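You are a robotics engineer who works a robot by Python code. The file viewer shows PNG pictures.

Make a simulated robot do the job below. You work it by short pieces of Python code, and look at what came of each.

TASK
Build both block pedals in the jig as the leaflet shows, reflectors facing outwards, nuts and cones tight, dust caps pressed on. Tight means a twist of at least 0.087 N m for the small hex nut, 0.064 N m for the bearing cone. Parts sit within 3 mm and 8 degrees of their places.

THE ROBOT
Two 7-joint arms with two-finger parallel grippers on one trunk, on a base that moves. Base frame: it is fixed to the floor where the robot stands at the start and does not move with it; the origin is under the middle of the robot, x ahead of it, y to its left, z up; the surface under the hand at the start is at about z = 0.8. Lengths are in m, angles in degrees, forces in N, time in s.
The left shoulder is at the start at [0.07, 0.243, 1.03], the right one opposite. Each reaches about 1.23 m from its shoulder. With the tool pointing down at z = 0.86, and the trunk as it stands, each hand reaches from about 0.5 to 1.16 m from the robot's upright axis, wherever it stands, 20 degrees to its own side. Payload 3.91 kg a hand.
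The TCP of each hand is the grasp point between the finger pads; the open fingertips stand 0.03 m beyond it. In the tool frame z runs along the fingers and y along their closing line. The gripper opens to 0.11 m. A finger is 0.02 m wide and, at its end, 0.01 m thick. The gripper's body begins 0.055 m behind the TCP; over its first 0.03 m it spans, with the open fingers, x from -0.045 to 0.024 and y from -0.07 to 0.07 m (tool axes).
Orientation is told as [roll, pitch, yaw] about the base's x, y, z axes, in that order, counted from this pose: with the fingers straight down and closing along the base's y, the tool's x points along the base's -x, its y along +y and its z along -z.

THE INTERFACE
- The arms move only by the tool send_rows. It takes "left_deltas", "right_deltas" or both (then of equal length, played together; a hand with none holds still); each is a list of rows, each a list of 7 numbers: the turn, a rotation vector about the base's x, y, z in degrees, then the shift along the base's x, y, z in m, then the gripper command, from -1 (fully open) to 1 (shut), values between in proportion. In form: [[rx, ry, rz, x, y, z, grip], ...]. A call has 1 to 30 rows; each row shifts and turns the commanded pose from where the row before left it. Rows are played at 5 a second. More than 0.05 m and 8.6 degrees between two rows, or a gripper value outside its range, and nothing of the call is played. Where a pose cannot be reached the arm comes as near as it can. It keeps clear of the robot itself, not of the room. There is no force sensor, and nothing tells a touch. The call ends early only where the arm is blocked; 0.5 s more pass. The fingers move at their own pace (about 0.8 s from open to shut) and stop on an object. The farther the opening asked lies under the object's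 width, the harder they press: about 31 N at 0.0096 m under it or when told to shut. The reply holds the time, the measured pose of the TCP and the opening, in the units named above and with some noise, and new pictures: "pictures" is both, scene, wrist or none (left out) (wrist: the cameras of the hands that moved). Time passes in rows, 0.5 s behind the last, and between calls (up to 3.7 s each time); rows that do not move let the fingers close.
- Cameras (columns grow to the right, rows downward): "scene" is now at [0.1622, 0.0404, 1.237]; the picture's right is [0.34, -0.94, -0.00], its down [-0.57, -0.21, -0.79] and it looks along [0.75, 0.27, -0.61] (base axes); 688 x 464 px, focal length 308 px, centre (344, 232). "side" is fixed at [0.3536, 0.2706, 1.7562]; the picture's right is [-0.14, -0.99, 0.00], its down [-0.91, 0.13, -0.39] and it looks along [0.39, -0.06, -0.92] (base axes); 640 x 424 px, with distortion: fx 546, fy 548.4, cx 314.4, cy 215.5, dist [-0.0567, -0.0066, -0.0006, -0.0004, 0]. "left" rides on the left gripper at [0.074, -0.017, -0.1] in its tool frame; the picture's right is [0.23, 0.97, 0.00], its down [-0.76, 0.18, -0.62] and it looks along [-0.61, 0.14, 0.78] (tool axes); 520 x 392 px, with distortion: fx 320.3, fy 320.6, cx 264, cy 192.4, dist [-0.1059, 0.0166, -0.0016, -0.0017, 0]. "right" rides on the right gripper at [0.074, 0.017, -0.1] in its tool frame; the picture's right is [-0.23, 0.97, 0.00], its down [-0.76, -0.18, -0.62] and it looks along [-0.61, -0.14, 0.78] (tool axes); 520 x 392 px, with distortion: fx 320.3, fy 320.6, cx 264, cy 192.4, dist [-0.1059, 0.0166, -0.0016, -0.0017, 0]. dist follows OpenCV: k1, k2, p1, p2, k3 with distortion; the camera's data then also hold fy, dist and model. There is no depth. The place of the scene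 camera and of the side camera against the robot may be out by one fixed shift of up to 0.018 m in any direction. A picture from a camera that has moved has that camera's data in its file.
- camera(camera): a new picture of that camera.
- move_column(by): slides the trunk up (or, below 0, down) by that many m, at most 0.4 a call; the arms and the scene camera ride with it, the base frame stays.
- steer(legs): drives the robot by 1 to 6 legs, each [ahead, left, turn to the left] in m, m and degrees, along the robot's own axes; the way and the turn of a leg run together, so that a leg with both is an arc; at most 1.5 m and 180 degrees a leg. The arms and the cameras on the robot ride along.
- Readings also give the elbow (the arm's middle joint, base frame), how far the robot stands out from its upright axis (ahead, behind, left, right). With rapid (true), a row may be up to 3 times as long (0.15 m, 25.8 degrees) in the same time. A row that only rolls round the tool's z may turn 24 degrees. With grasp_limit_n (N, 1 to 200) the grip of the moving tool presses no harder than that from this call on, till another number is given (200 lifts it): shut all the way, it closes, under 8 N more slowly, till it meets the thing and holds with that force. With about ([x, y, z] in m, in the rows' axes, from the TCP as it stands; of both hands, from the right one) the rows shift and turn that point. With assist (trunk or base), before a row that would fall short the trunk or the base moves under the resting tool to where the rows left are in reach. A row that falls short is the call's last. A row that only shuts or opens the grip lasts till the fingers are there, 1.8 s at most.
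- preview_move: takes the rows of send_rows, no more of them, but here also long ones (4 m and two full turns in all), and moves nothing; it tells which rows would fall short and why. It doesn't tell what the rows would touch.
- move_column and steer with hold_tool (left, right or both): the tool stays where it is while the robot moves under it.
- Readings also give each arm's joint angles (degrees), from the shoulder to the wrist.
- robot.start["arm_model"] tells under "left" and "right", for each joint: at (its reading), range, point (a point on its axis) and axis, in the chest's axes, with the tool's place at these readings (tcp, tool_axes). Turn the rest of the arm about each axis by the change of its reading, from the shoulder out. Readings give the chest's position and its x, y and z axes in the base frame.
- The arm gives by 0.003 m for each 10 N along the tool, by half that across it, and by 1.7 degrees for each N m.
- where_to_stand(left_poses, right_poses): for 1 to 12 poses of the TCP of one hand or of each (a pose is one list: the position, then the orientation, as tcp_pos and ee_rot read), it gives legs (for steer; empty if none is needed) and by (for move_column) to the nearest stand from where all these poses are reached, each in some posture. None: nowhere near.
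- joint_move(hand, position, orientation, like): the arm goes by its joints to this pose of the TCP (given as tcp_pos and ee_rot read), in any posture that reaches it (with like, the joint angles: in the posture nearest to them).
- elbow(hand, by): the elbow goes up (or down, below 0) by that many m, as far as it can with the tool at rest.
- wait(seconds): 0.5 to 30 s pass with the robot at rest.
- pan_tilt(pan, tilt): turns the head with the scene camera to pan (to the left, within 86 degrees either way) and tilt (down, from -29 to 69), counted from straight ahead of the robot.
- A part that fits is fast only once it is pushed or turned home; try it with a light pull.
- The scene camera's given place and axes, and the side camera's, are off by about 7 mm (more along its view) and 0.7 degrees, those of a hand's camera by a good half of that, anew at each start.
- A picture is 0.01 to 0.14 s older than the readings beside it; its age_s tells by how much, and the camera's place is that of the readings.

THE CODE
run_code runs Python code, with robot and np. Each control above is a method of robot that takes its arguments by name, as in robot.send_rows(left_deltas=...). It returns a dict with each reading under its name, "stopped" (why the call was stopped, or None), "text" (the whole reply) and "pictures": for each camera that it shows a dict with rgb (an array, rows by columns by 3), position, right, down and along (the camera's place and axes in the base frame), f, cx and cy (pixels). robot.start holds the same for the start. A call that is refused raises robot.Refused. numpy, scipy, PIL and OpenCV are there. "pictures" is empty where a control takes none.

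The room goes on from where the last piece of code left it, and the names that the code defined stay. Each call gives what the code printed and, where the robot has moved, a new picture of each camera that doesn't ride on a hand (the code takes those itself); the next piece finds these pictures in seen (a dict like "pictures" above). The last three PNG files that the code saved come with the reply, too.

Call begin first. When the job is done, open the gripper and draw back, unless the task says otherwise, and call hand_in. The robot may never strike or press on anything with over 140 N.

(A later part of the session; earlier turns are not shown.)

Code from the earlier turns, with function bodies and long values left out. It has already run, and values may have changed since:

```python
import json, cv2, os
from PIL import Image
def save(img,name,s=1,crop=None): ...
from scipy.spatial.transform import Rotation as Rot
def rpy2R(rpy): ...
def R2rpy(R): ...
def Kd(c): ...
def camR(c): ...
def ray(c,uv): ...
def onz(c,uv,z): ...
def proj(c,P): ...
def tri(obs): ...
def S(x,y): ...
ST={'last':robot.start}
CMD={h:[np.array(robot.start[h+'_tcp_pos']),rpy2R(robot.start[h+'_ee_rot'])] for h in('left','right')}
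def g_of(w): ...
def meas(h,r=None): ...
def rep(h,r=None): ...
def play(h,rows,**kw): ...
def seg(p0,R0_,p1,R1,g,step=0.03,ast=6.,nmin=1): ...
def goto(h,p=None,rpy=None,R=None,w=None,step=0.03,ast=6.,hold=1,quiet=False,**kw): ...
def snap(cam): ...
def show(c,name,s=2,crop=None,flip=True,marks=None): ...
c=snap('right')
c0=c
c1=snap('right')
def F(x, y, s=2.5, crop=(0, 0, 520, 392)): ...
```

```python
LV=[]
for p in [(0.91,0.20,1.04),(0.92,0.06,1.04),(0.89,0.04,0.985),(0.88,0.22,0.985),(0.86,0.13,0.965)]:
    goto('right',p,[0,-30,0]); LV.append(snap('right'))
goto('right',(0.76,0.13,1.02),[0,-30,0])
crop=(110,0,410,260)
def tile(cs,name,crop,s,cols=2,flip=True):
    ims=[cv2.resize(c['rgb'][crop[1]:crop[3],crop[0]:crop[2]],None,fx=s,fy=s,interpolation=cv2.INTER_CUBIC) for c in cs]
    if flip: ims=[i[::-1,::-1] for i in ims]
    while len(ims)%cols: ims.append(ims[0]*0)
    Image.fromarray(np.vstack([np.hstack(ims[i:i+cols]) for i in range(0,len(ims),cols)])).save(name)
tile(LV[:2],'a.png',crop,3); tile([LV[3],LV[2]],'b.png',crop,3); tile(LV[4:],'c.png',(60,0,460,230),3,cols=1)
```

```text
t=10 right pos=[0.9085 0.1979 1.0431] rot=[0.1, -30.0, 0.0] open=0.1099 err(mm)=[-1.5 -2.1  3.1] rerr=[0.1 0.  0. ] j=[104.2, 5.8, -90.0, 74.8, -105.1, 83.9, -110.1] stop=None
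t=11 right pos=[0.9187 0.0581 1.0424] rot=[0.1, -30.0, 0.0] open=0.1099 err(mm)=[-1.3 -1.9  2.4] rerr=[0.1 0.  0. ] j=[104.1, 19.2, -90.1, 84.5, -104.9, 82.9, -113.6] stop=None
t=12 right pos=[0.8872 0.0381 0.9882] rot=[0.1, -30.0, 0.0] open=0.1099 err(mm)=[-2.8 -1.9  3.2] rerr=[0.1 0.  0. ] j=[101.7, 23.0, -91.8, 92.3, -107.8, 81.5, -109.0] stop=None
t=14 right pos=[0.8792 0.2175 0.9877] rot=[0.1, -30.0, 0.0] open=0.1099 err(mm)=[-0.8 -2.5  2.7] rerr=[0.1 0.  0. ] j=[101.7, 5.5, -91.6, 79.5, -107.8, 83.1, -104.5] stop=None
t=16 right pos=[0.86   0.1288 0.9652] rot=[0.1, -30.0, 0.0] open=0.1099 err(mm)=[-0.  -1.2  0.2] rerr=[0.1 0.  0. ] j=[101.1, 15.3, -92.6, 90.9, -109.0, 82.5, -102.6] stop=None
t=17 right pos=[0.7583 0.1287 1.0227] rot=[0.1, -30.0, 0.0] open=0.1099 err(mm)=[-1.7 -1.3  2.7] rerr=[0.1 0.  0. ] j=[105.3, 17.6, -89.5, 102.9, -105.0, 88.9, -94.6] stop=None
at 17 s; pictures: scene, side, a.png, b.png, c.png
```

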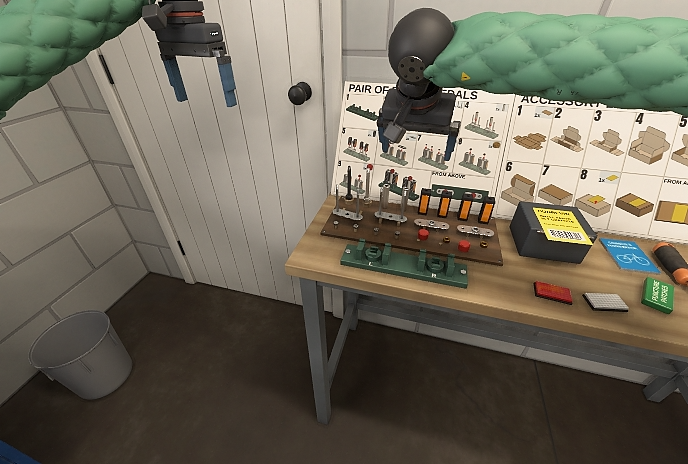

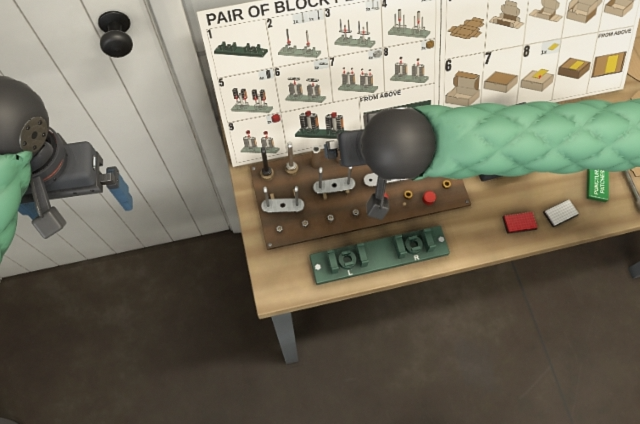

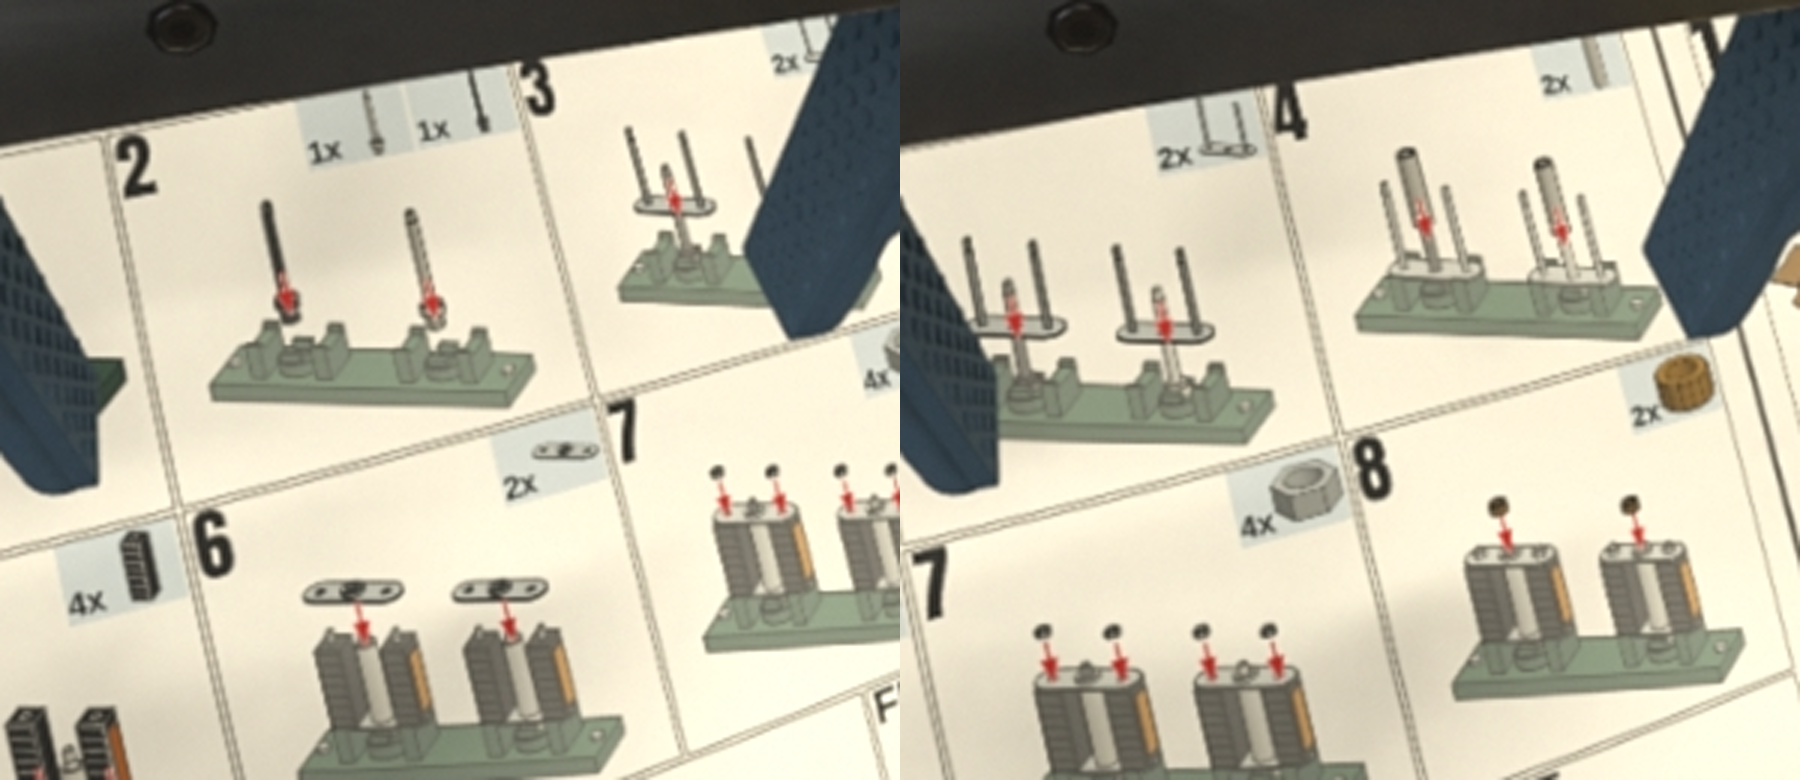

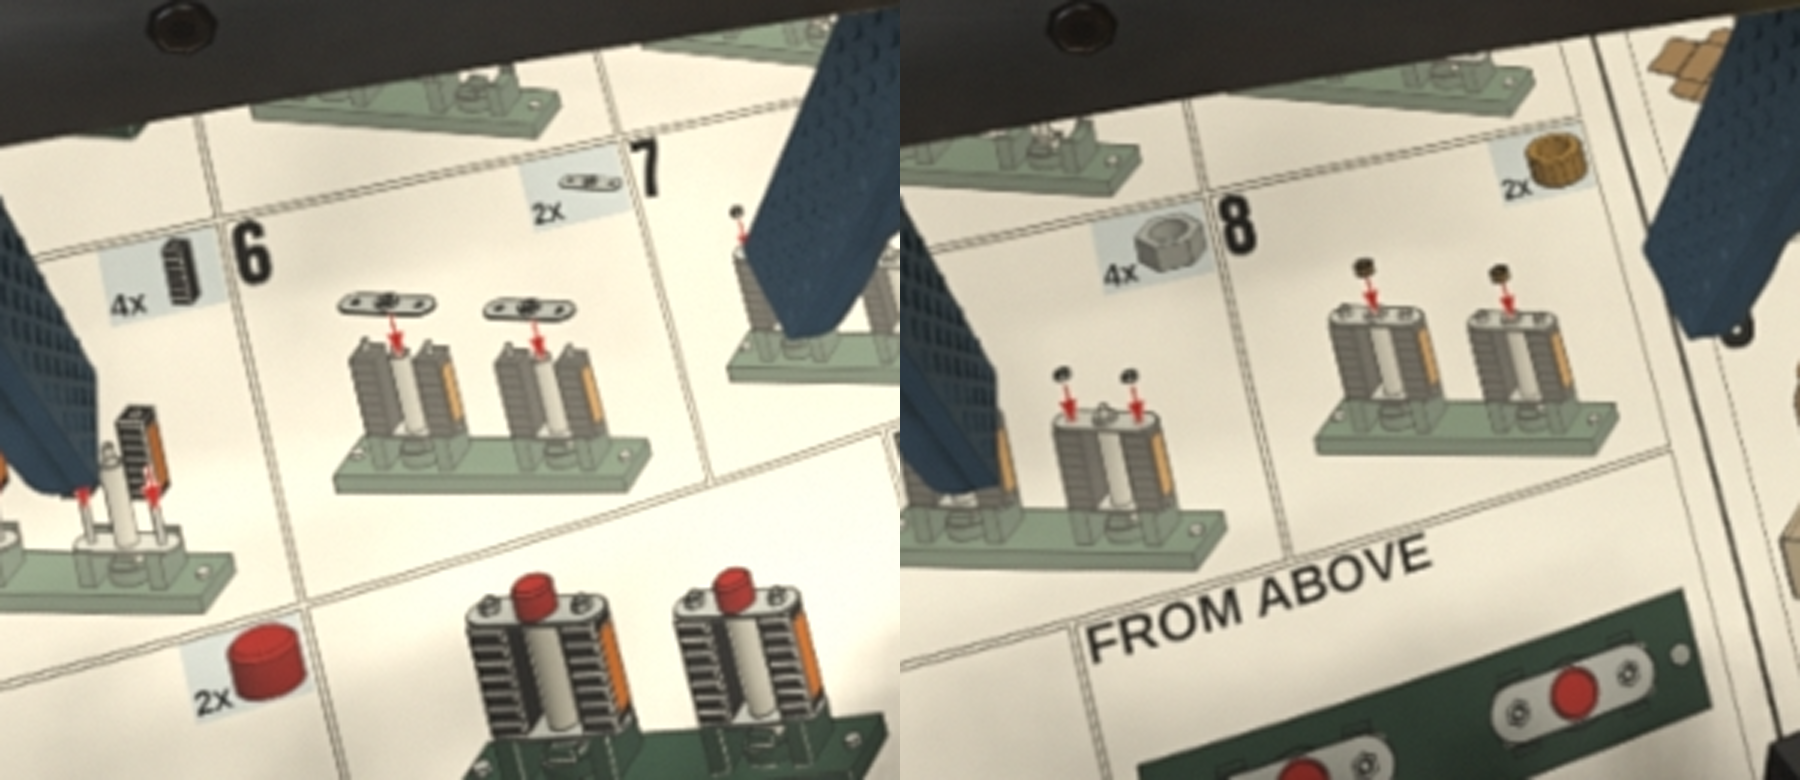

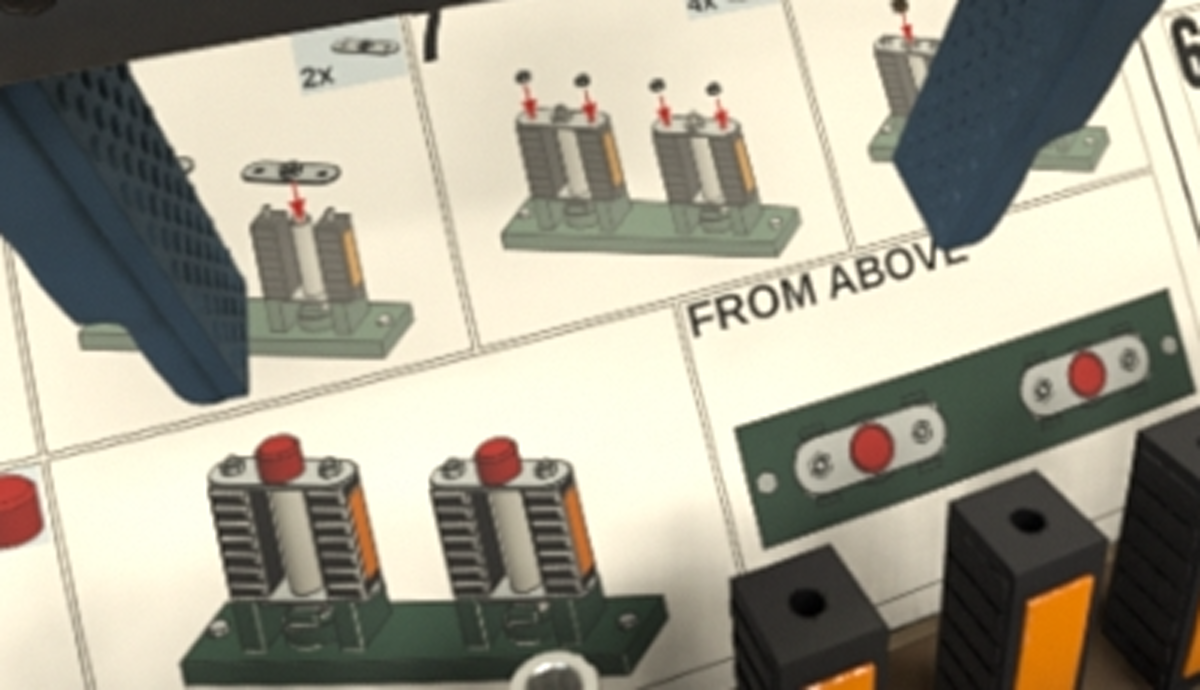

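```python
SV=[]
for p in [(0.80,0.26,0.955),(0.81,0.14,0.955),(0.82,0.02,0.955),(0.83,-0.06,0.955)]:
    goto('right',p,[0,0,0]); SV.append(snap('right'))
crop=(60,0,460,260)
tile(SV[:2],'a.png',crop,2.4); tile(SV[2:],'b.png',crop,2.4)
# nominal mount from data
for c in SV: print(c['R'].T@(c['position']-c['tcp']), (c['R'].T@camR(c)).T.ravel())
```

```text
t=19 right pos=[0.7991 0.2582 0.9573] rot=[0.0, 0.0, -0.1] open=0.1099 err(mm)=[-0.9 -1.8  2.3] rerr=[ 0.   0.  -0.1] j=[97.4, 0.5, -86.2, 72.8, -84.5, 95.4, -107.1] stop=None
t=21 right pos=[0.8073 0.1385 0.9581] rot=[0.0, 0.0, -0.1] open=0.1099 err(mm)=[-2.7 -1.5  3.1] rerr=[ 0.  -0.  -0.1] j=[96.9, 12.5, -85.8, 83.0, -84.4, 96.0, -108.9] stop=None
t=23 right pos=[0.8188 0.0193 0.9578] rot=[0.0, 0.0, -0.1] open=0.1099 err(mm)=[-1.2 -0.7  2.8] rerr=[ 0.  -0.  -0.1] j=[96.3, 23.5, -85.3, 89.5, -84.7, 96.8, -113.4] stop=None
t=24 right pos=[ 0.8286 -0.0618  0.9564] rot=[0.0, 0.0, -0.1] open=0.1099 err(mm)=[-1.4 -1.8  1.4] rerr=[ 0.  -0.  -0.1] j=[96.4, 30.4, -85.5, 91.6, -84.7, 97.1, -118.1] stop=None
[ 0.0733  0.0182 -0.1009] [-0.2273  0.9738  0.0019 -0.7616 -0.1766 -0.6235 -0.6069 -0.1432  0.7819]
[ 0.072   0.0169 -0.1018] [-0.2274  0.9738  0.0006 -0.7616 -0.1774 -0.6233 -0.6068 -0.1422  0.782 ]
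[ 0.0727  0.0172 -0.0998] [-0.2278  0.9738 -0.0011 -0.7605 -0.1786 -0.6242 -0.608  -0.1414  0.7813]
[ 0.073   0.0174 -0.1028] [-0.2276  0.9737  0.0003 -0.7609 -0.1776 -0.6241 -0.6076 -0.1422  0.7814]
at 24 s; pictures: scene, side, a.png, b.png
```

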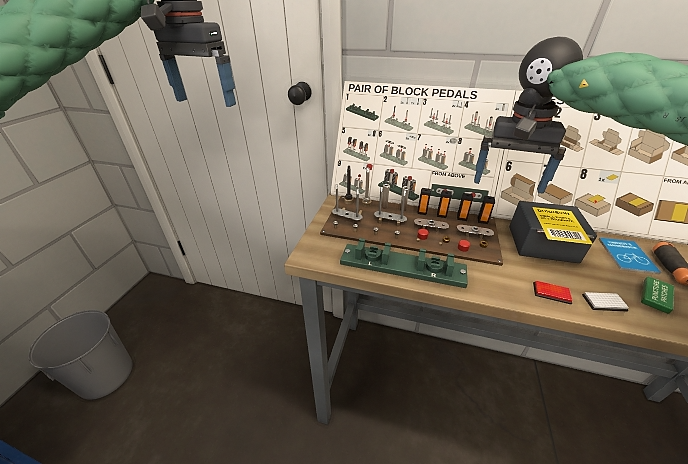

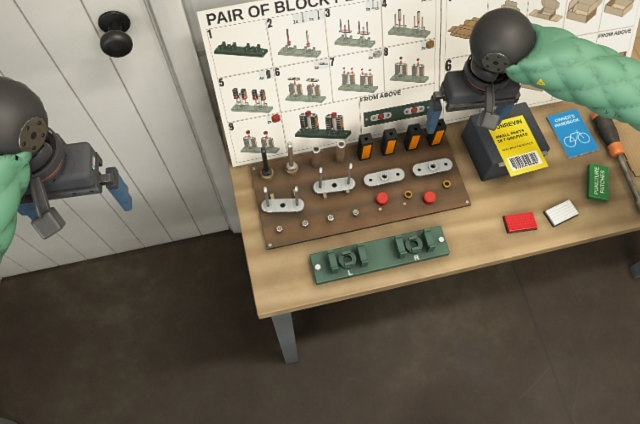

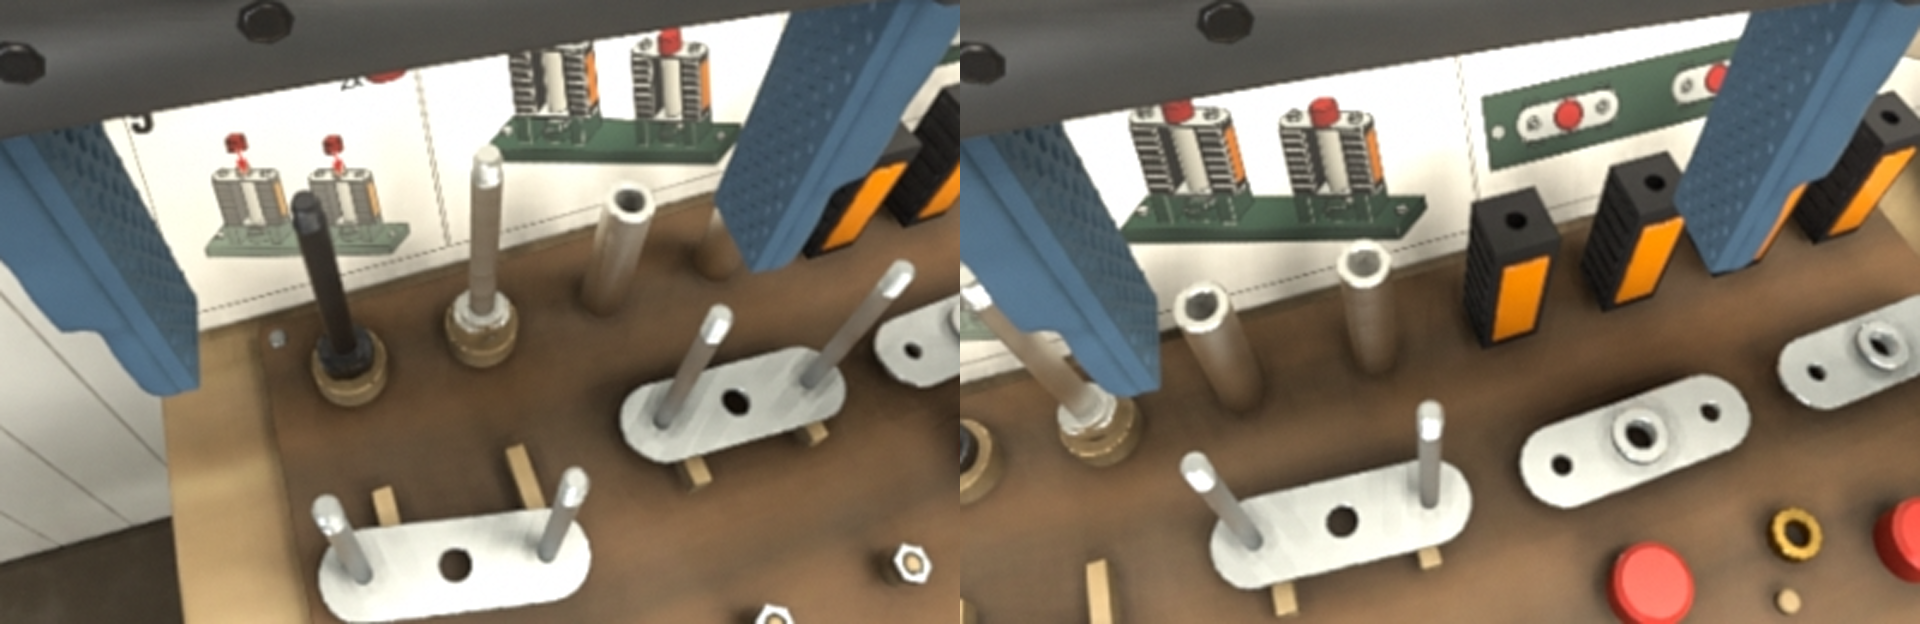

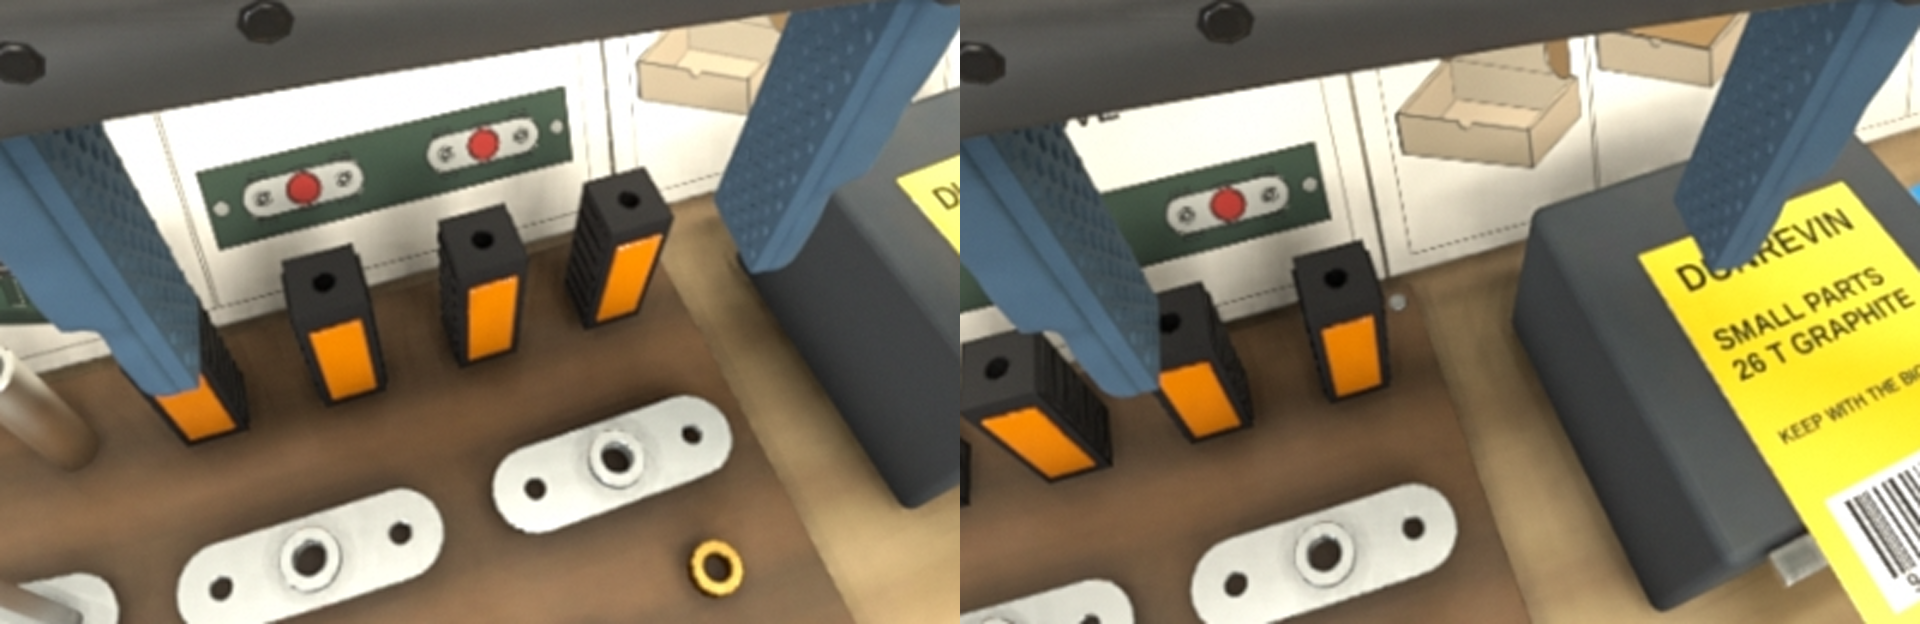

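```python
def campose_tcp(c):
    return c['position']-c['R']@np.array([0.074,0.017 if c['name']=='right' else -0.017,-0.1])
goto('right',(0.74,0.10,0.955),[0,0,0],hold=0)
for i in range(5):
    c=snap('right'); print('   cam tcp err',np.round((campose_tcp(c)-CMD['right'][0])*1000,2),c['age_s'])
    ST['last']=robot.wait(seconds=0.5); rep('right')
T=[snap('right')]
for d in [(0.001,0,0),(0.001,0,0),(0.001,0,0),(-0.001,0,0),(-0.001,0,0),(-0.001,0,0),(0,0.001,0),(0,0.001,0),(0,-0.001,0),(0,-0.001,0),(0,0,-0.001),(0,0,-0.001),(0,0,0.001),(0,0,0.001)]:
    r=goto('right',CMD['right'][0]+d,hold=3,quiet=True); c=snap('right'); T.append(c)
    print(d,np.round((meas('right')[0]-CMD['right'][0])*1000,1),np.round((campose_tcp(c)-CMD['right'][0])*1000,1))
```

```text
t=26 right pos=[0.7395 0.0994 0.9569] rot=[0.0, 0.0, -0.1] open=0.1099 err(mm)=[-0.5 -0.6  1.9] rerr=[ 0.  -0.  -0.1] j=[96.6, 18.9, -85.0, 96.4, -83.5, 96.0, -101.8] stop=None
   cam tcp err [-0.63 -2.13  2.4 ] 0.025
t=26 right pos=[0.7396 0.0998 0.9568] rot=[0.0, 0.0, -0.1] open=0.1099 err(mm)=[-0.4 -0.2  1.8] rerr=[ 0.  -0.  -0.1] j=[96.6, 18.9, -85.0, 96.3, -83.5, 96.0, -101.8] stop=None
   cam tcp err [-0.53 -1.83  2.4 ] 0.035
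t=27 right pos=[0.7396 0.0997 0.9567] rot=[0.0, 0.0, -0.1] open=0.1099 err(mm)=[-0.4 -0.3  1.7] rerr=[ 0.  -0.  -0.1] j=[96.6, 18.9, -85.0, 96.3, -83.5, 96.0, -101.8] stop=None
   cam tcp err [-0.43 -1.93  2.3 ] 0.046
t=27 right pos=[0.7396 0.0996 0.9568] rot=[0.0, 0.0, -0.1] open=0.1099 err(mm)=[-0.4 -0.4  1.8] rerr=[ 0.  -0.  -0.1] j=[96.6, 18.9, -85.0, 96.3, -83.5, 96.0, -101.8] stop=None
   cam tcp err [-0.43 -1.93  2.3 ] 0.023
t=28 right pos=[0.7396 0.0996 0.9568] rot=[0.0, 0.0, -0.1] open=0.1099 err(mm)=[-0.4 -0.4  1.8] rerr=[ 0.  -0.  -0.1] j=[96.6, 18.9, -85.0, 96.3, -83.5, 96.0, -101.8] stop=None
   cam tcp err [-0.43 -1.93  2.4 ] 0.033
t=28 right pos=[0.7396 0.0996 0.9568] rot=[0.0, 0.0, -0.1] open=0.1099 err(mm)=[-0.4 -0.4  1.8] rerr=[ 0.  -0.  -0.1] j=[96.6, 18.9, -85.0, 96.3, -83.5, 96.0, -101.8] stop=None
(0.001, 0, 0) [ 0.3 -0.7  1.9] [-0.3 -0.8  2.8]
(0.001, 0, 0) [-0.2 -1.1  2.3] [-0.8 -1.1  3.2]
(0.001, 0, 0) [-0.2 -2.4  2.1] [ 1.  -1.2  1.5]
(-0.001, 0, 0) [-1.2 -1.8  2.6] [ 0.3 -0.9  3. ]
(-0.001, 0, 0) [-1.3 -0.6  2.4] [-0.7 -1.4  2.8]
(-0.001, 0, 0) [-0.9 -1.   3.4] [ 0.9 -0.8  2.2]
(0, 0.001, 0) [-1.4 -1.3  3.2] [ 0.6 -2.5  3.1]
(0, 0.001, 0) [-0.8 -0.7  2.2] [ 0.7 -3.   3.5]
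(0, -0.001, 0) [ 0.4 -1.4  2.8] [ 0.3 -2.6  2.9]
(0, -0.001, 0) [-2.  -0.8  3.2] [ 0.3 -0.9  3.8]
(0, 0, -0.001) [-0.8 -2.4  3.6] [-0.5 -0.6  3.5]
(0, 0, -0.001) [ 0.2 -0.9  2.8] [ 0.7 -1.   2.7]
(0, 0, 0.001) [-2.3 -1.3  2.3] [-0.9 -0.4  2.8]
(0, 0, 0.001) [-1.6 -2.1  2.7] [-0.9 -0.6  2.9]
at 41 s; pictures: scene, side
```

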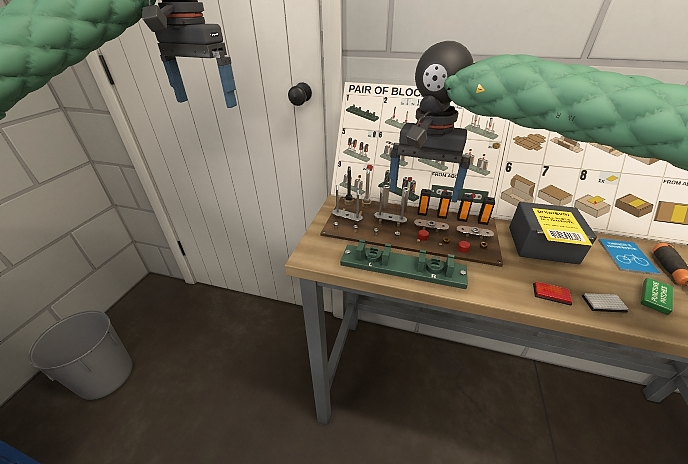

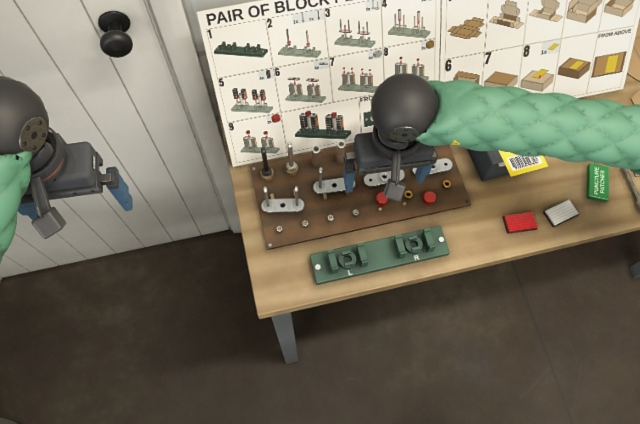

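```python
def gray(c): return cv2.cvtColor(c['rgb'],cv2.COLOR_RGB2GRAY)
g0=gray(T[0]); mask=np.zeros_like(g0); mask[10:170,175:370]=255
pts=cv2.goodFeaturesToTrack(g0,60,0.02,8,mask=mask)
Pw=np.array([onz(T[0],p[0],0.815) for p in pts])
for c in T[1:]:
    q,st,e=cv2.calcOpticalFlowPyrLK(g0,gray(c),pts,None,winSize=(15,15),maxLevel=2)
    d=(q-pts)[:,0]
    dc=c['cmd'][0]-T[0]['cmd'][0]
    pred=proj(T[0],Pw-dc)-proj(T[0],Pw)
    # translation fit
    J=np.stack([(proj(T[0],Pw-e*1e-3)-proj(T[0],Pw)).ravel() for e in np.eye(3)],1)
    x=np.linalg.lstsq(J,d.ravel(),rcond=None)[0]
    print(np.round(dc*1000,1),np.round(np.median(d,0),2),np.round(np.median(pred,0),2),np.round(x,2))
show(T[0],'a.png',3,(60,0,460,260))
```

```text
[1. 0. 0.] [ 0.53 -1.21] [-0.25 -1.06] [ 1.07 -0.81 -0.2 ]
[2. 0. 0.] [ 0.74 -2.01] [-0.51 -2.12] [ 1.88 -1.18 -0.45]
[3. 0. 0.] [ 0.33 -3.11] [-0.76 -3.19] [ 2.84 -1.01 -0.19]
[2. 0. 0.] [ 0.2  -2.17] [-0.51 -2.12] [ 1.95 -0.69 -0.15]
[1. 0. 0.] [ 0.12 -1.5 ] [-0.25 -1.06] [ 1.04 -0.4   0.55]
[0. 0. 0.] [ 0.98 -0.01] [0. 0.] [-0.45 -0.73  0.56]
[0. 1. 0.] [-0.53  0.07] [-1.16  0.24] [-0.09  0.46  0.21]
[0. 2. 0.] [-1.27 -0.12] [-2.31  0.48] [0.22 1.01 0.25]
[0. 1. 0.] [-0.4   0.55] [-1.16  0.24] [-0.3   0.32 -0.29]
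[0. 0. 0.] [0.57 0.29] [0. 0.] [-0.61 -0.41  0.46]
[ 0.  0. -1.] [0.8  0.04] [0.02 0.55] [-0.26 -0.6   0.14]
[ 0.  0. -2.] [0.66 0.81] [0.04 1.11] [ 0.16 -0.72 -2.15]
[ 0.  0. -1.] [0.65 0.8 ] [0.02 0.55] [-0.23 -0.66 -1.3 ]
[0. 0. 0.] [0.86 0.47] [0. 0.] [-0.4  -0.77 -0.46]
at 41 s; pictures: a.png
```

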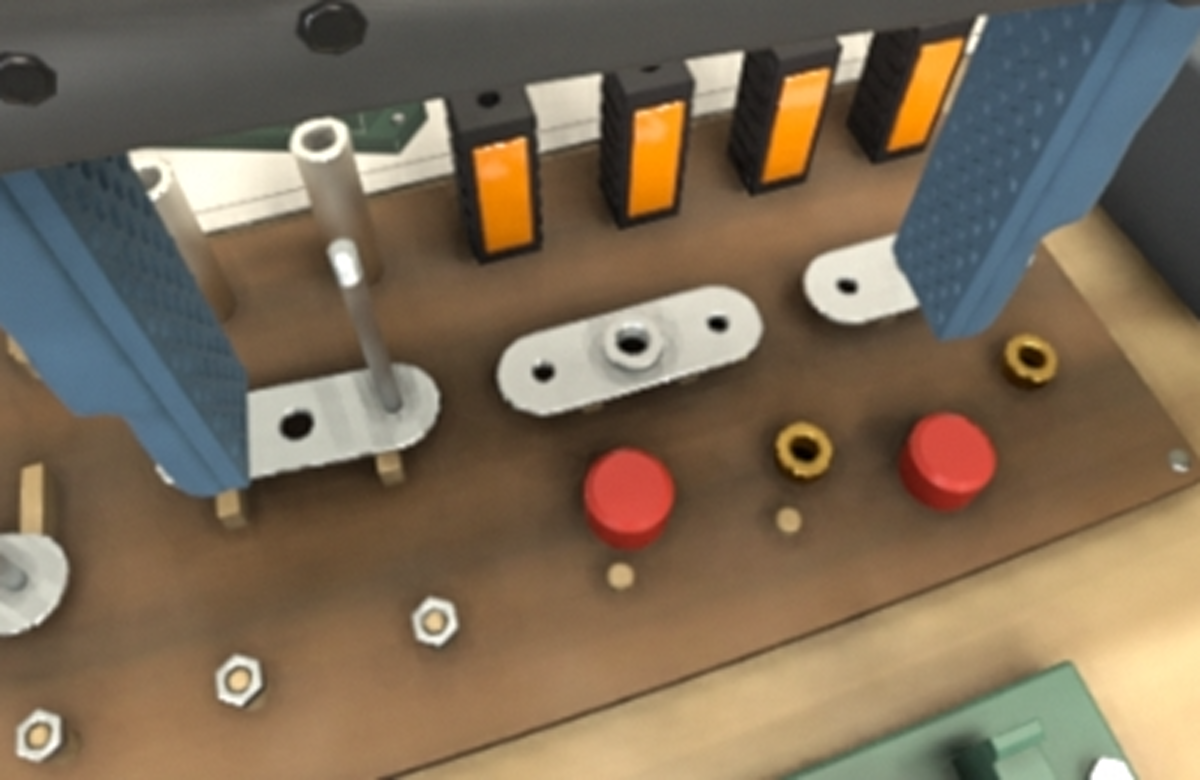

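```python
CV=[]
poses=[((0.66,0.06,0.95),(0,0,0)),((0.66,0.16,0.95),(0,0,0)),((0.70,0.04,0.95),(0,0,30)),((0.71,0.02,0.95),(0,0,60)),((0.72,0.12,0.95),(0,0,60)),
((0.70,0.12,0.95),(15,0,0)),((0.70,0.08,0.95),(-15,0,0)),((0.66,0.10,0.95),(0,-20,0)),((0.72,0.10,0.95),(0,10,0)),
((0.69,0.14,0.95),(0,0,-45)),((0.72,0.20,0.95),(0,0,-90)),((0.72,0.10,0.95),(0,0,-90)),((0.74,0.14,0.95),(0,0,-135)),((0.75,0.08,0.95),(0,0,-179)),((0.75,0.18,0.95),(0,0,-179))]
for p,o in poses:
    goto('right',p,o,hold=4); CV.append(snap('right'))
crop=(0,0,520,270)
tile(CV[:8],'a.png',crop,1.2); tile(CV[8:],'b.png',crop,1.2)
```

```text
t=42 right pos=[0.6585 0.0574 0.9536] rot=[0.0, 0.0, -0.1] open=0.1099 err(mm)=[-1.5 -2.6  3.6] rerr=[ 0.  -0.  -0.1] j=[96.7, 25.0, -84.4, 109.7, -82.0, 95.6, -94.5] stop=None
t=44 right pos=[0.6588 0.1584 0.9528] rot=[0.0, 0.0, -0.1] open=0.1099 err(mm)=[-1.2 -1.6  2.8] rerr=[ 0.  -0.  -0.1] j=[97.7, 14.4, -85.2, 102.2, -81.9, 94.7, -91.4] stop=None
t=46 right pos=[0.6982 0.037  0.953 ] rot=[0.2, 0.2, 30.0] open=0.1099 err(mm)=[-1.8 -3.   3. ] rerr=[ 0.1  0.3 -0. ] j=[95.5, 26.1, -83.1, 105.6, -83.0, 97.2, -129.7] stop=None
t=48 right pos=[0.7089 0.0199 0.9536] rot=[0.1, 0.1, 60.0] open=0.1099 err(mm)=[-1.1 -0.1  3.6] rerr=[-0.   0.1 -0. ] j=[94.1, 27.6, -82.1, 105.5, -84.2, 98.2, -161.4] stop=None
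t=50 right pos=[0.7196 0.1194 0.9531] rot=[0.1, 0.1, 60.0] open=0.1099 err(mm)=[-0.4 -0.6  3.1] rerr=[-0.   0.1 -0. ] j=[94.4, 17.2, -82.9, 97.6, -85.0, 97.5, -159.0] stop=None
t=53 right pos=[0.6986 0.1199 0.9525] rot=[15.3, -0.1, 0.4] open=0.1099 err(mm)=[-1.4 -0.1  2.5] rerr=[ 0.3 -0.1  0.4] j=[90.5, 22.4, -79.3, 104.2, -85.2, 85.2, -98.3] stop=None
t=55 right pos=[0.6993 0.0805 0.9536] rot=[-14.6, 0.2, 0.0] open=0.1099 err(mm)=[-0.7  0.5  3.6] rerr=[ 0.4  0.2 -0. ] j=[103.4, 17.1, -93.7, 99.8, -79.7, 102.4, -98.1] stop=None
t=57 right pos=[0.6581 0.0988 0.9526] rot=[-0.2, -20.0, 0.2] open=0.1099 err(mm)=[-1.9 -1.2  2.6] rerr=[-0.2 -0.   0.1] j=[104.1, 21.4, -92.3, 114.8, -97.3, 88.1, -86.5] stop=None
t=59 right pos=[0.7186 0.0993 0.9525] rot=[0.2, 10.2, 0.1] open=0.1099 err(mm)=[-1.4 -0.7  2.5] rerr=[0.2 0.2 0.1] j=[98.1, 18.6, -87.6, 94.6, -72.5, 96.1, -103.0] stop=None
t=62 right pos=[0.6884 0.1392 0.9518] rot=[0.1, -0.2, -44.8] open=0.1099 err(mm)=[-1.6 -0.8  1.8] rerr=[-0.1 -0.2  0.2] j=[103.2, 16.1, -92.7, 100.1, -77.9, 88.5, -51.6] stop=None
t=64 right pos=[0.7189 0.2    0.9535] rot=[0.1, -0.1, -89.6] open=0.1099 err(mm)=[-1.1 -0.   3.5] rerr=[-0.1 -0.1  0.4] j=[105.1, 9.1, -95.5, 90.8, -75.6, 86.6, -9.8] stop=None
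t=66 right pos=[0.7192 0.0981 0.9514] rot=[0.1, -0.1, -89.6] open=0.1099 err(mm)=[-0.8 -1.9  1.4] rerr=[-0.1 -0.1  0.4] j=[105.8, 19.4, -96.2, 99.1, -75.9, 86.6, -11.9] stop=None
t=68 right pos=[0.7395 0.1391 0.9515] rot=[0.3, 0.0, -135.0] open=0.1099 err(mm)=[-0.5 -0.9  1.5] rerr=[-0.2 -0.2 -0. ] j=[108.0, 14.3, -99.6, 93.4, -73.6, 84.1, 31.8] stop=None
t=71 right pos=[0.7496 0.0788 0.9528] rot=[0.3, -0.1, -178.9] open=0.1099 err(mm)=[-0.4 -1.2  2.8] rerr=[-0.3  0.1  0.1] j=[111.2, 19.3, -104.1, 96.2, -71.1, 81.6, 72.0] stop=None
t=73 right pos=[0.7493 0.1795 0.953 ] rot=[0.3, -0.1, -178.9] open=0.1099 err(mm)=[-0.7 -0.5  3. ] rerr=[-0.3  0.1  0.1] j=[110.4, 9.3, -103.0, 88.3, -69.9, 81.6, 74.2] stop=None
at 73 s; pictures: scene, side, a.png, b.png
```

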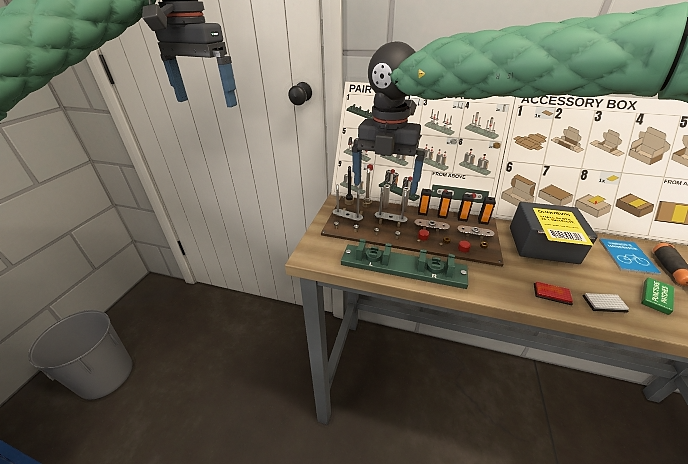

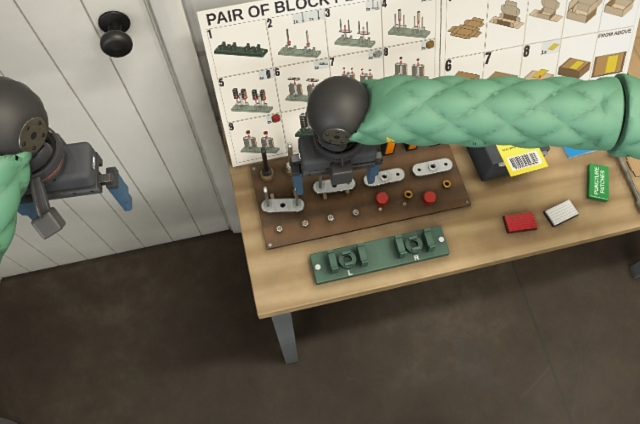

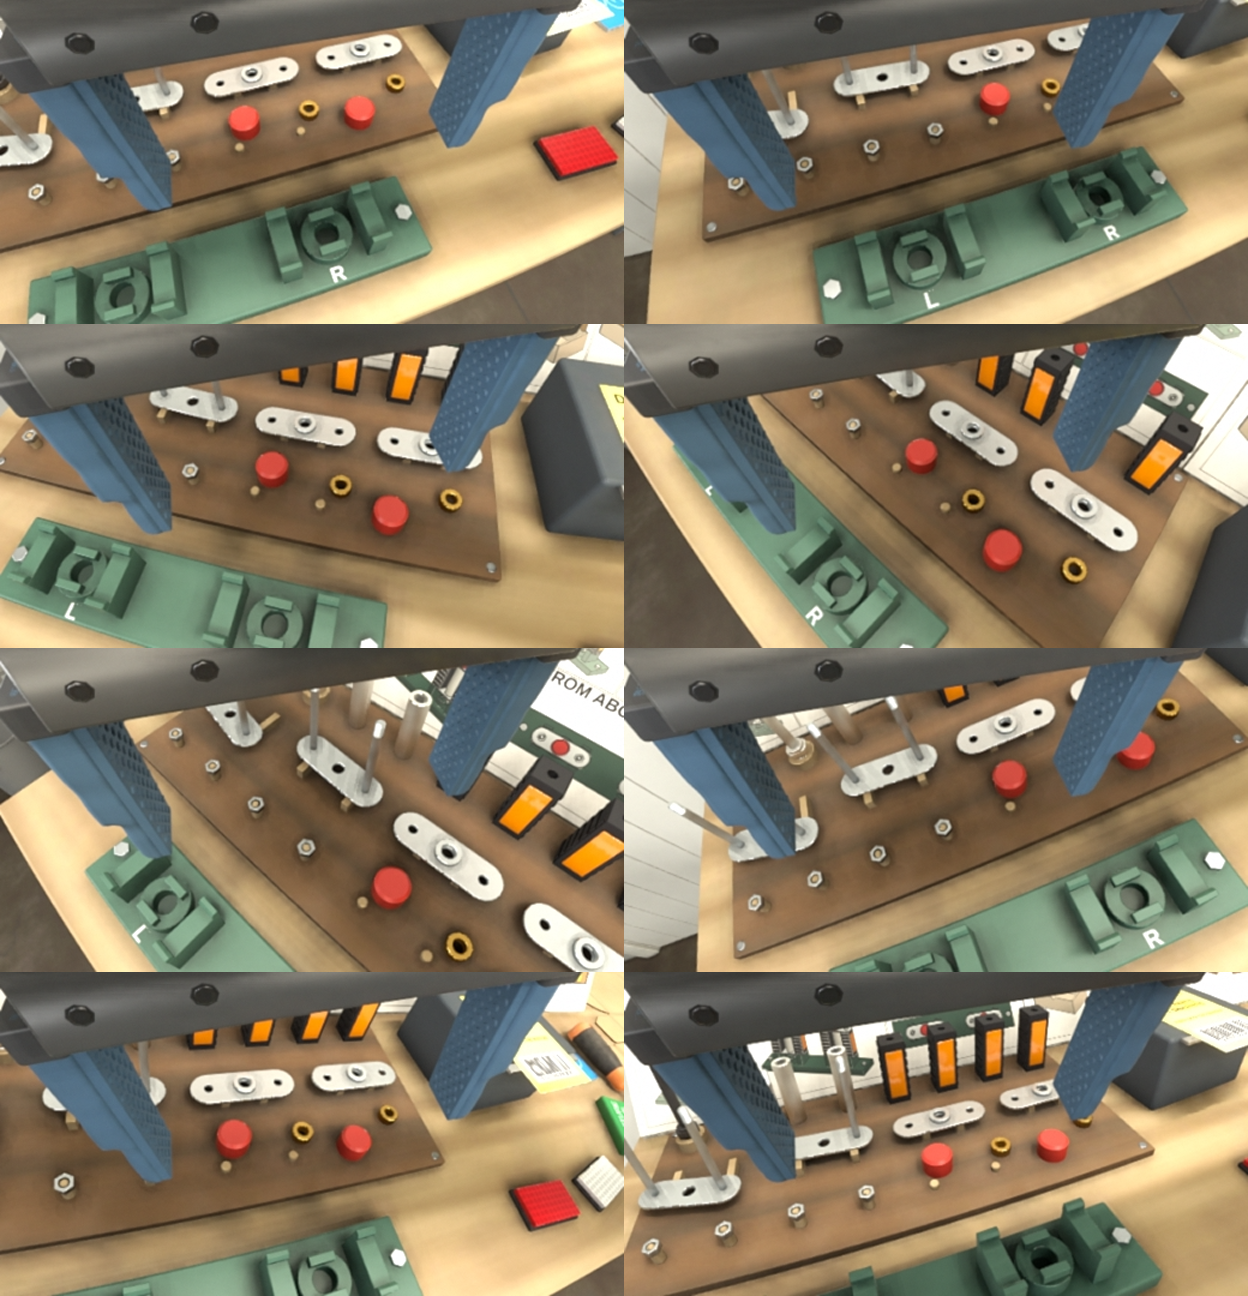

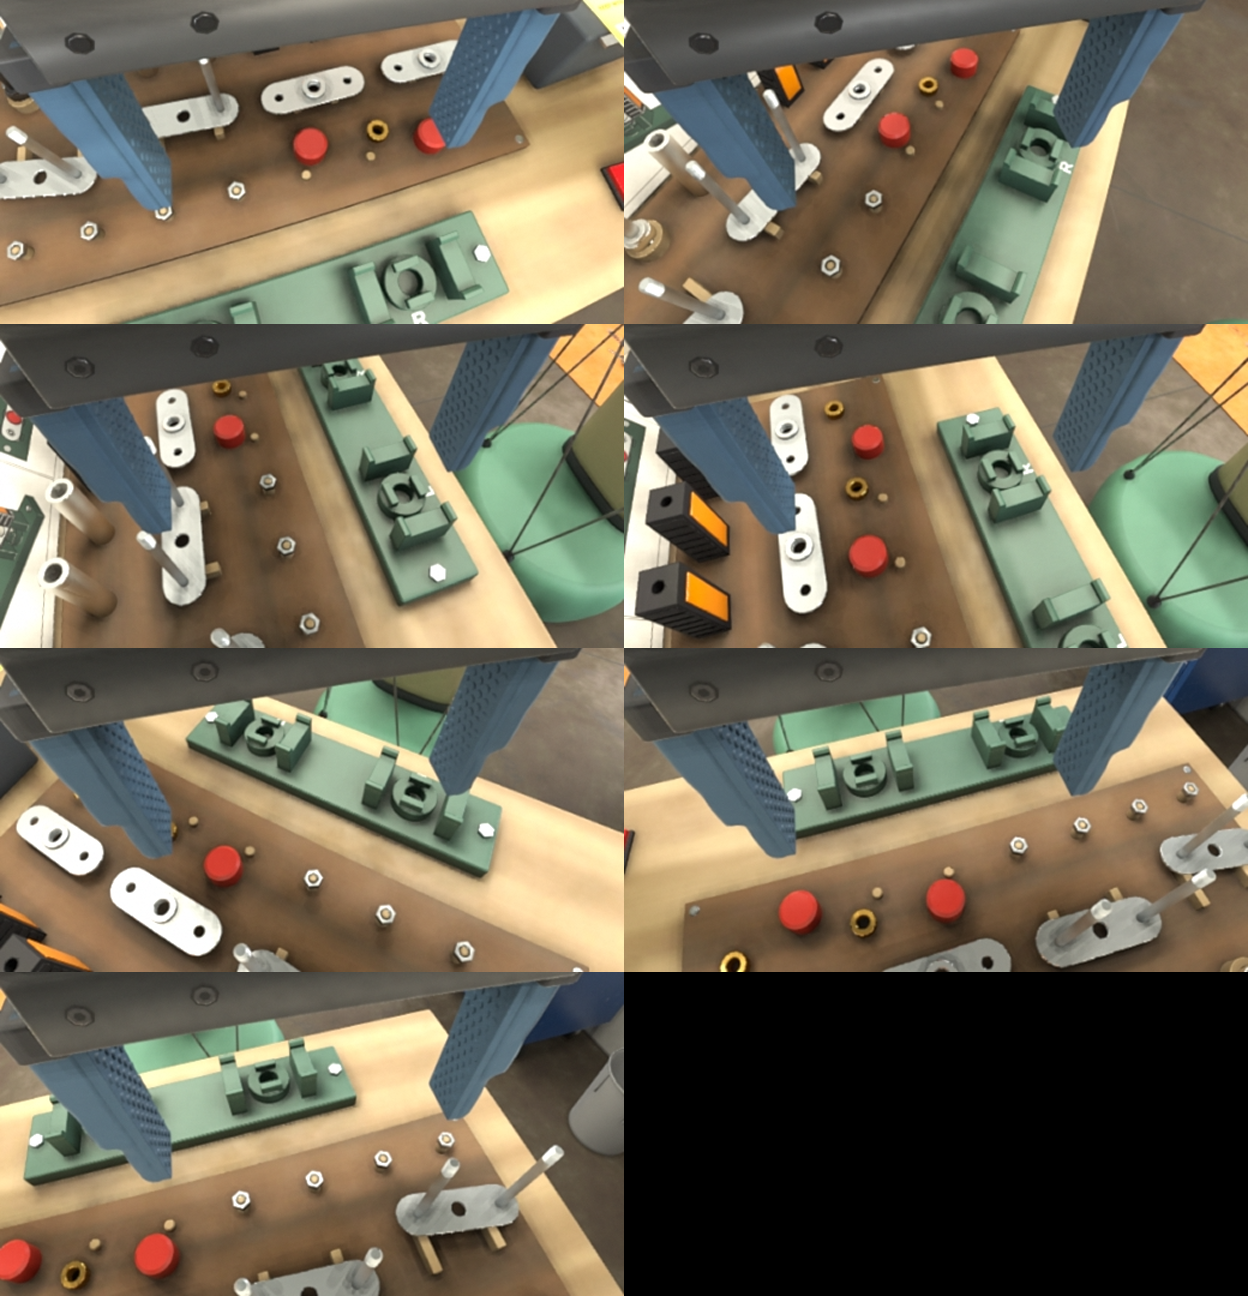

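```python
from scipy.optimize import least_squares
def TP(x,y): return F(x%624,y%324,1.2,(0,0,520,270))
man={'peg1':[(0,239,147),(1,993,121),(13,948,871)],'peg2':[(0,301,131),(13,877,892)],'boltR':[(0,403,212),(1,1158,177),(12,211,717)],'boltL':[(1,832,288),(12,486,830)],
'hA':[(0,220,81),(12,199,931)],'hB':[(0,281,68),(12,130,887)],'hC':[(0,330,57),(12,84,856)],'hD':[(0,387,45),(12,34,821)],
'nut1':[(1,735,183),(13,1191,790)],'nut2':[(1,805,164),(13,1139,806)],'nut3':[(1,871,146),(13,1082,825)],'nut4':[(1,935,130),(13,1019,845)],
'sFL':[(1,711,228),(13,1186,769)],'sFR':[(1,1174,94),(13,694,910)],'R':[(0,338,273),(1,1111,232),(3,814,615)],'L':[(1,931,300),(2,71,612)]}
# nominal mount rotation (tool frame), averaged
MN={}
MN['right']=(np.array([0.074,0.017,-0.1]),Rot.from_matrix(np.array([c['R'].T@camR(c) for c in CV+SV+T])).mean().as_matrix())
OFF={'right':np.mean([ (c['tcp']+campose_tcp(c))/2-c['cmd'][0] for c in CV+SV+T[1:]],0)}
print('off',OFF, 'sd',np.std([c['tcp']-c['cmd'][0] for c in CV+T[1:]],0),np.std([campose_tcp(c)-c['cmd'][0] for c in CV+T[1:]],0))
print('rot diff cam vs reading',np.std([Rot.from_matrix(camR(c)@(c['R']@MN['right'][1]).T).as_rotvec(degrees=True) for c in CV],0))
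MT={'right':[MN['right'][0].copy(),MN['right'][1].copy()]}
def toolpose(c):
    h=c['name']
    Rt=Rot.from_matrix(np.array([c['R'],camR(c)@MN[h][1].T])).mean().as_matrix()
    return c['cmd'][0]+OFF[h],Rt
def cal(c,d=None,mt=None):
    h=c['name']; p,Rt=toolpose(c); mt=mt or MT[h]
    if d is None: d=c.get('d')
    if d is not None:
        p=p+d[:3]*1e-3; Rt=Rot.from_rotvec(d[3:],degrees=True).as_matrix()@Rt
    Rc=Rt@mt[1]
    o={k:c[k] for k in('f','fy','cx','cy','dist','rgb','name')}
    o.update(position=p+Rt@mt[0],right=Rc[:,0],down=Rc[:,1],along=Rc[:,2],tcp=p,R=Rt); return o
LM={}
for k,v in man.items():
    LM[k],e=tri([(cal(CV[i]),TP(x,y)) for i,x,y in v]); print(k,LM[k],np.round(np.array(e)*1000,1))
```

```text
off {'right': array([-0.0005, -0.0011,  0.0029])} sd [0.0007 0.0008 0.0006] [0.0007 0.0011 0.0007]
rot diff cam vs reading [0.0927 0.0988 0.0625]
peg1 [0.739  0.0911 0.8049] [0.4 1.6 1.5]
peg2 [0.7431 0.0438 0.803 ] [0.9 0.9]
boltR [ 0.6615 -0.0067  0.8109] [0.1 1.  1. ]
boltL [0.6435 0.223  0.812 ] [1.6 1.6]
hA [0.797  0.0992 0.8147] [1.1 1.1]
hB [0.8009 0.0466 0.8142] [0.4 0.4]
hC [0.8045 0.0032 0.8131] [0. 0.]
hD [ 0.8088 -0.0513  0.8119] [0.4 0.4]
nut1 [0.7251 0.2829 0.8133] [0.9 0.9]
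nut2 [0.7284 0.2334 0.8155] [1.4 1.4]
nut3 [0.7324 0.1862 0.8157] [1.5 1.5]
nut4 [0.7357 0.1389 0.8152] [2. 2.]
sFL [0.7011 0.3032 0.8005] [0.7 0.7]
sFR [ 0.7317 -0.0773  0.7995] [0.5 0.5]
R [0.6365 0.0436 0.8066] [0.9 0.8 0.9]
L [0.6254 0.1663 0.8094] [0.4 0.4]
at 73 s; pictures: none, as the robot has not moved
```

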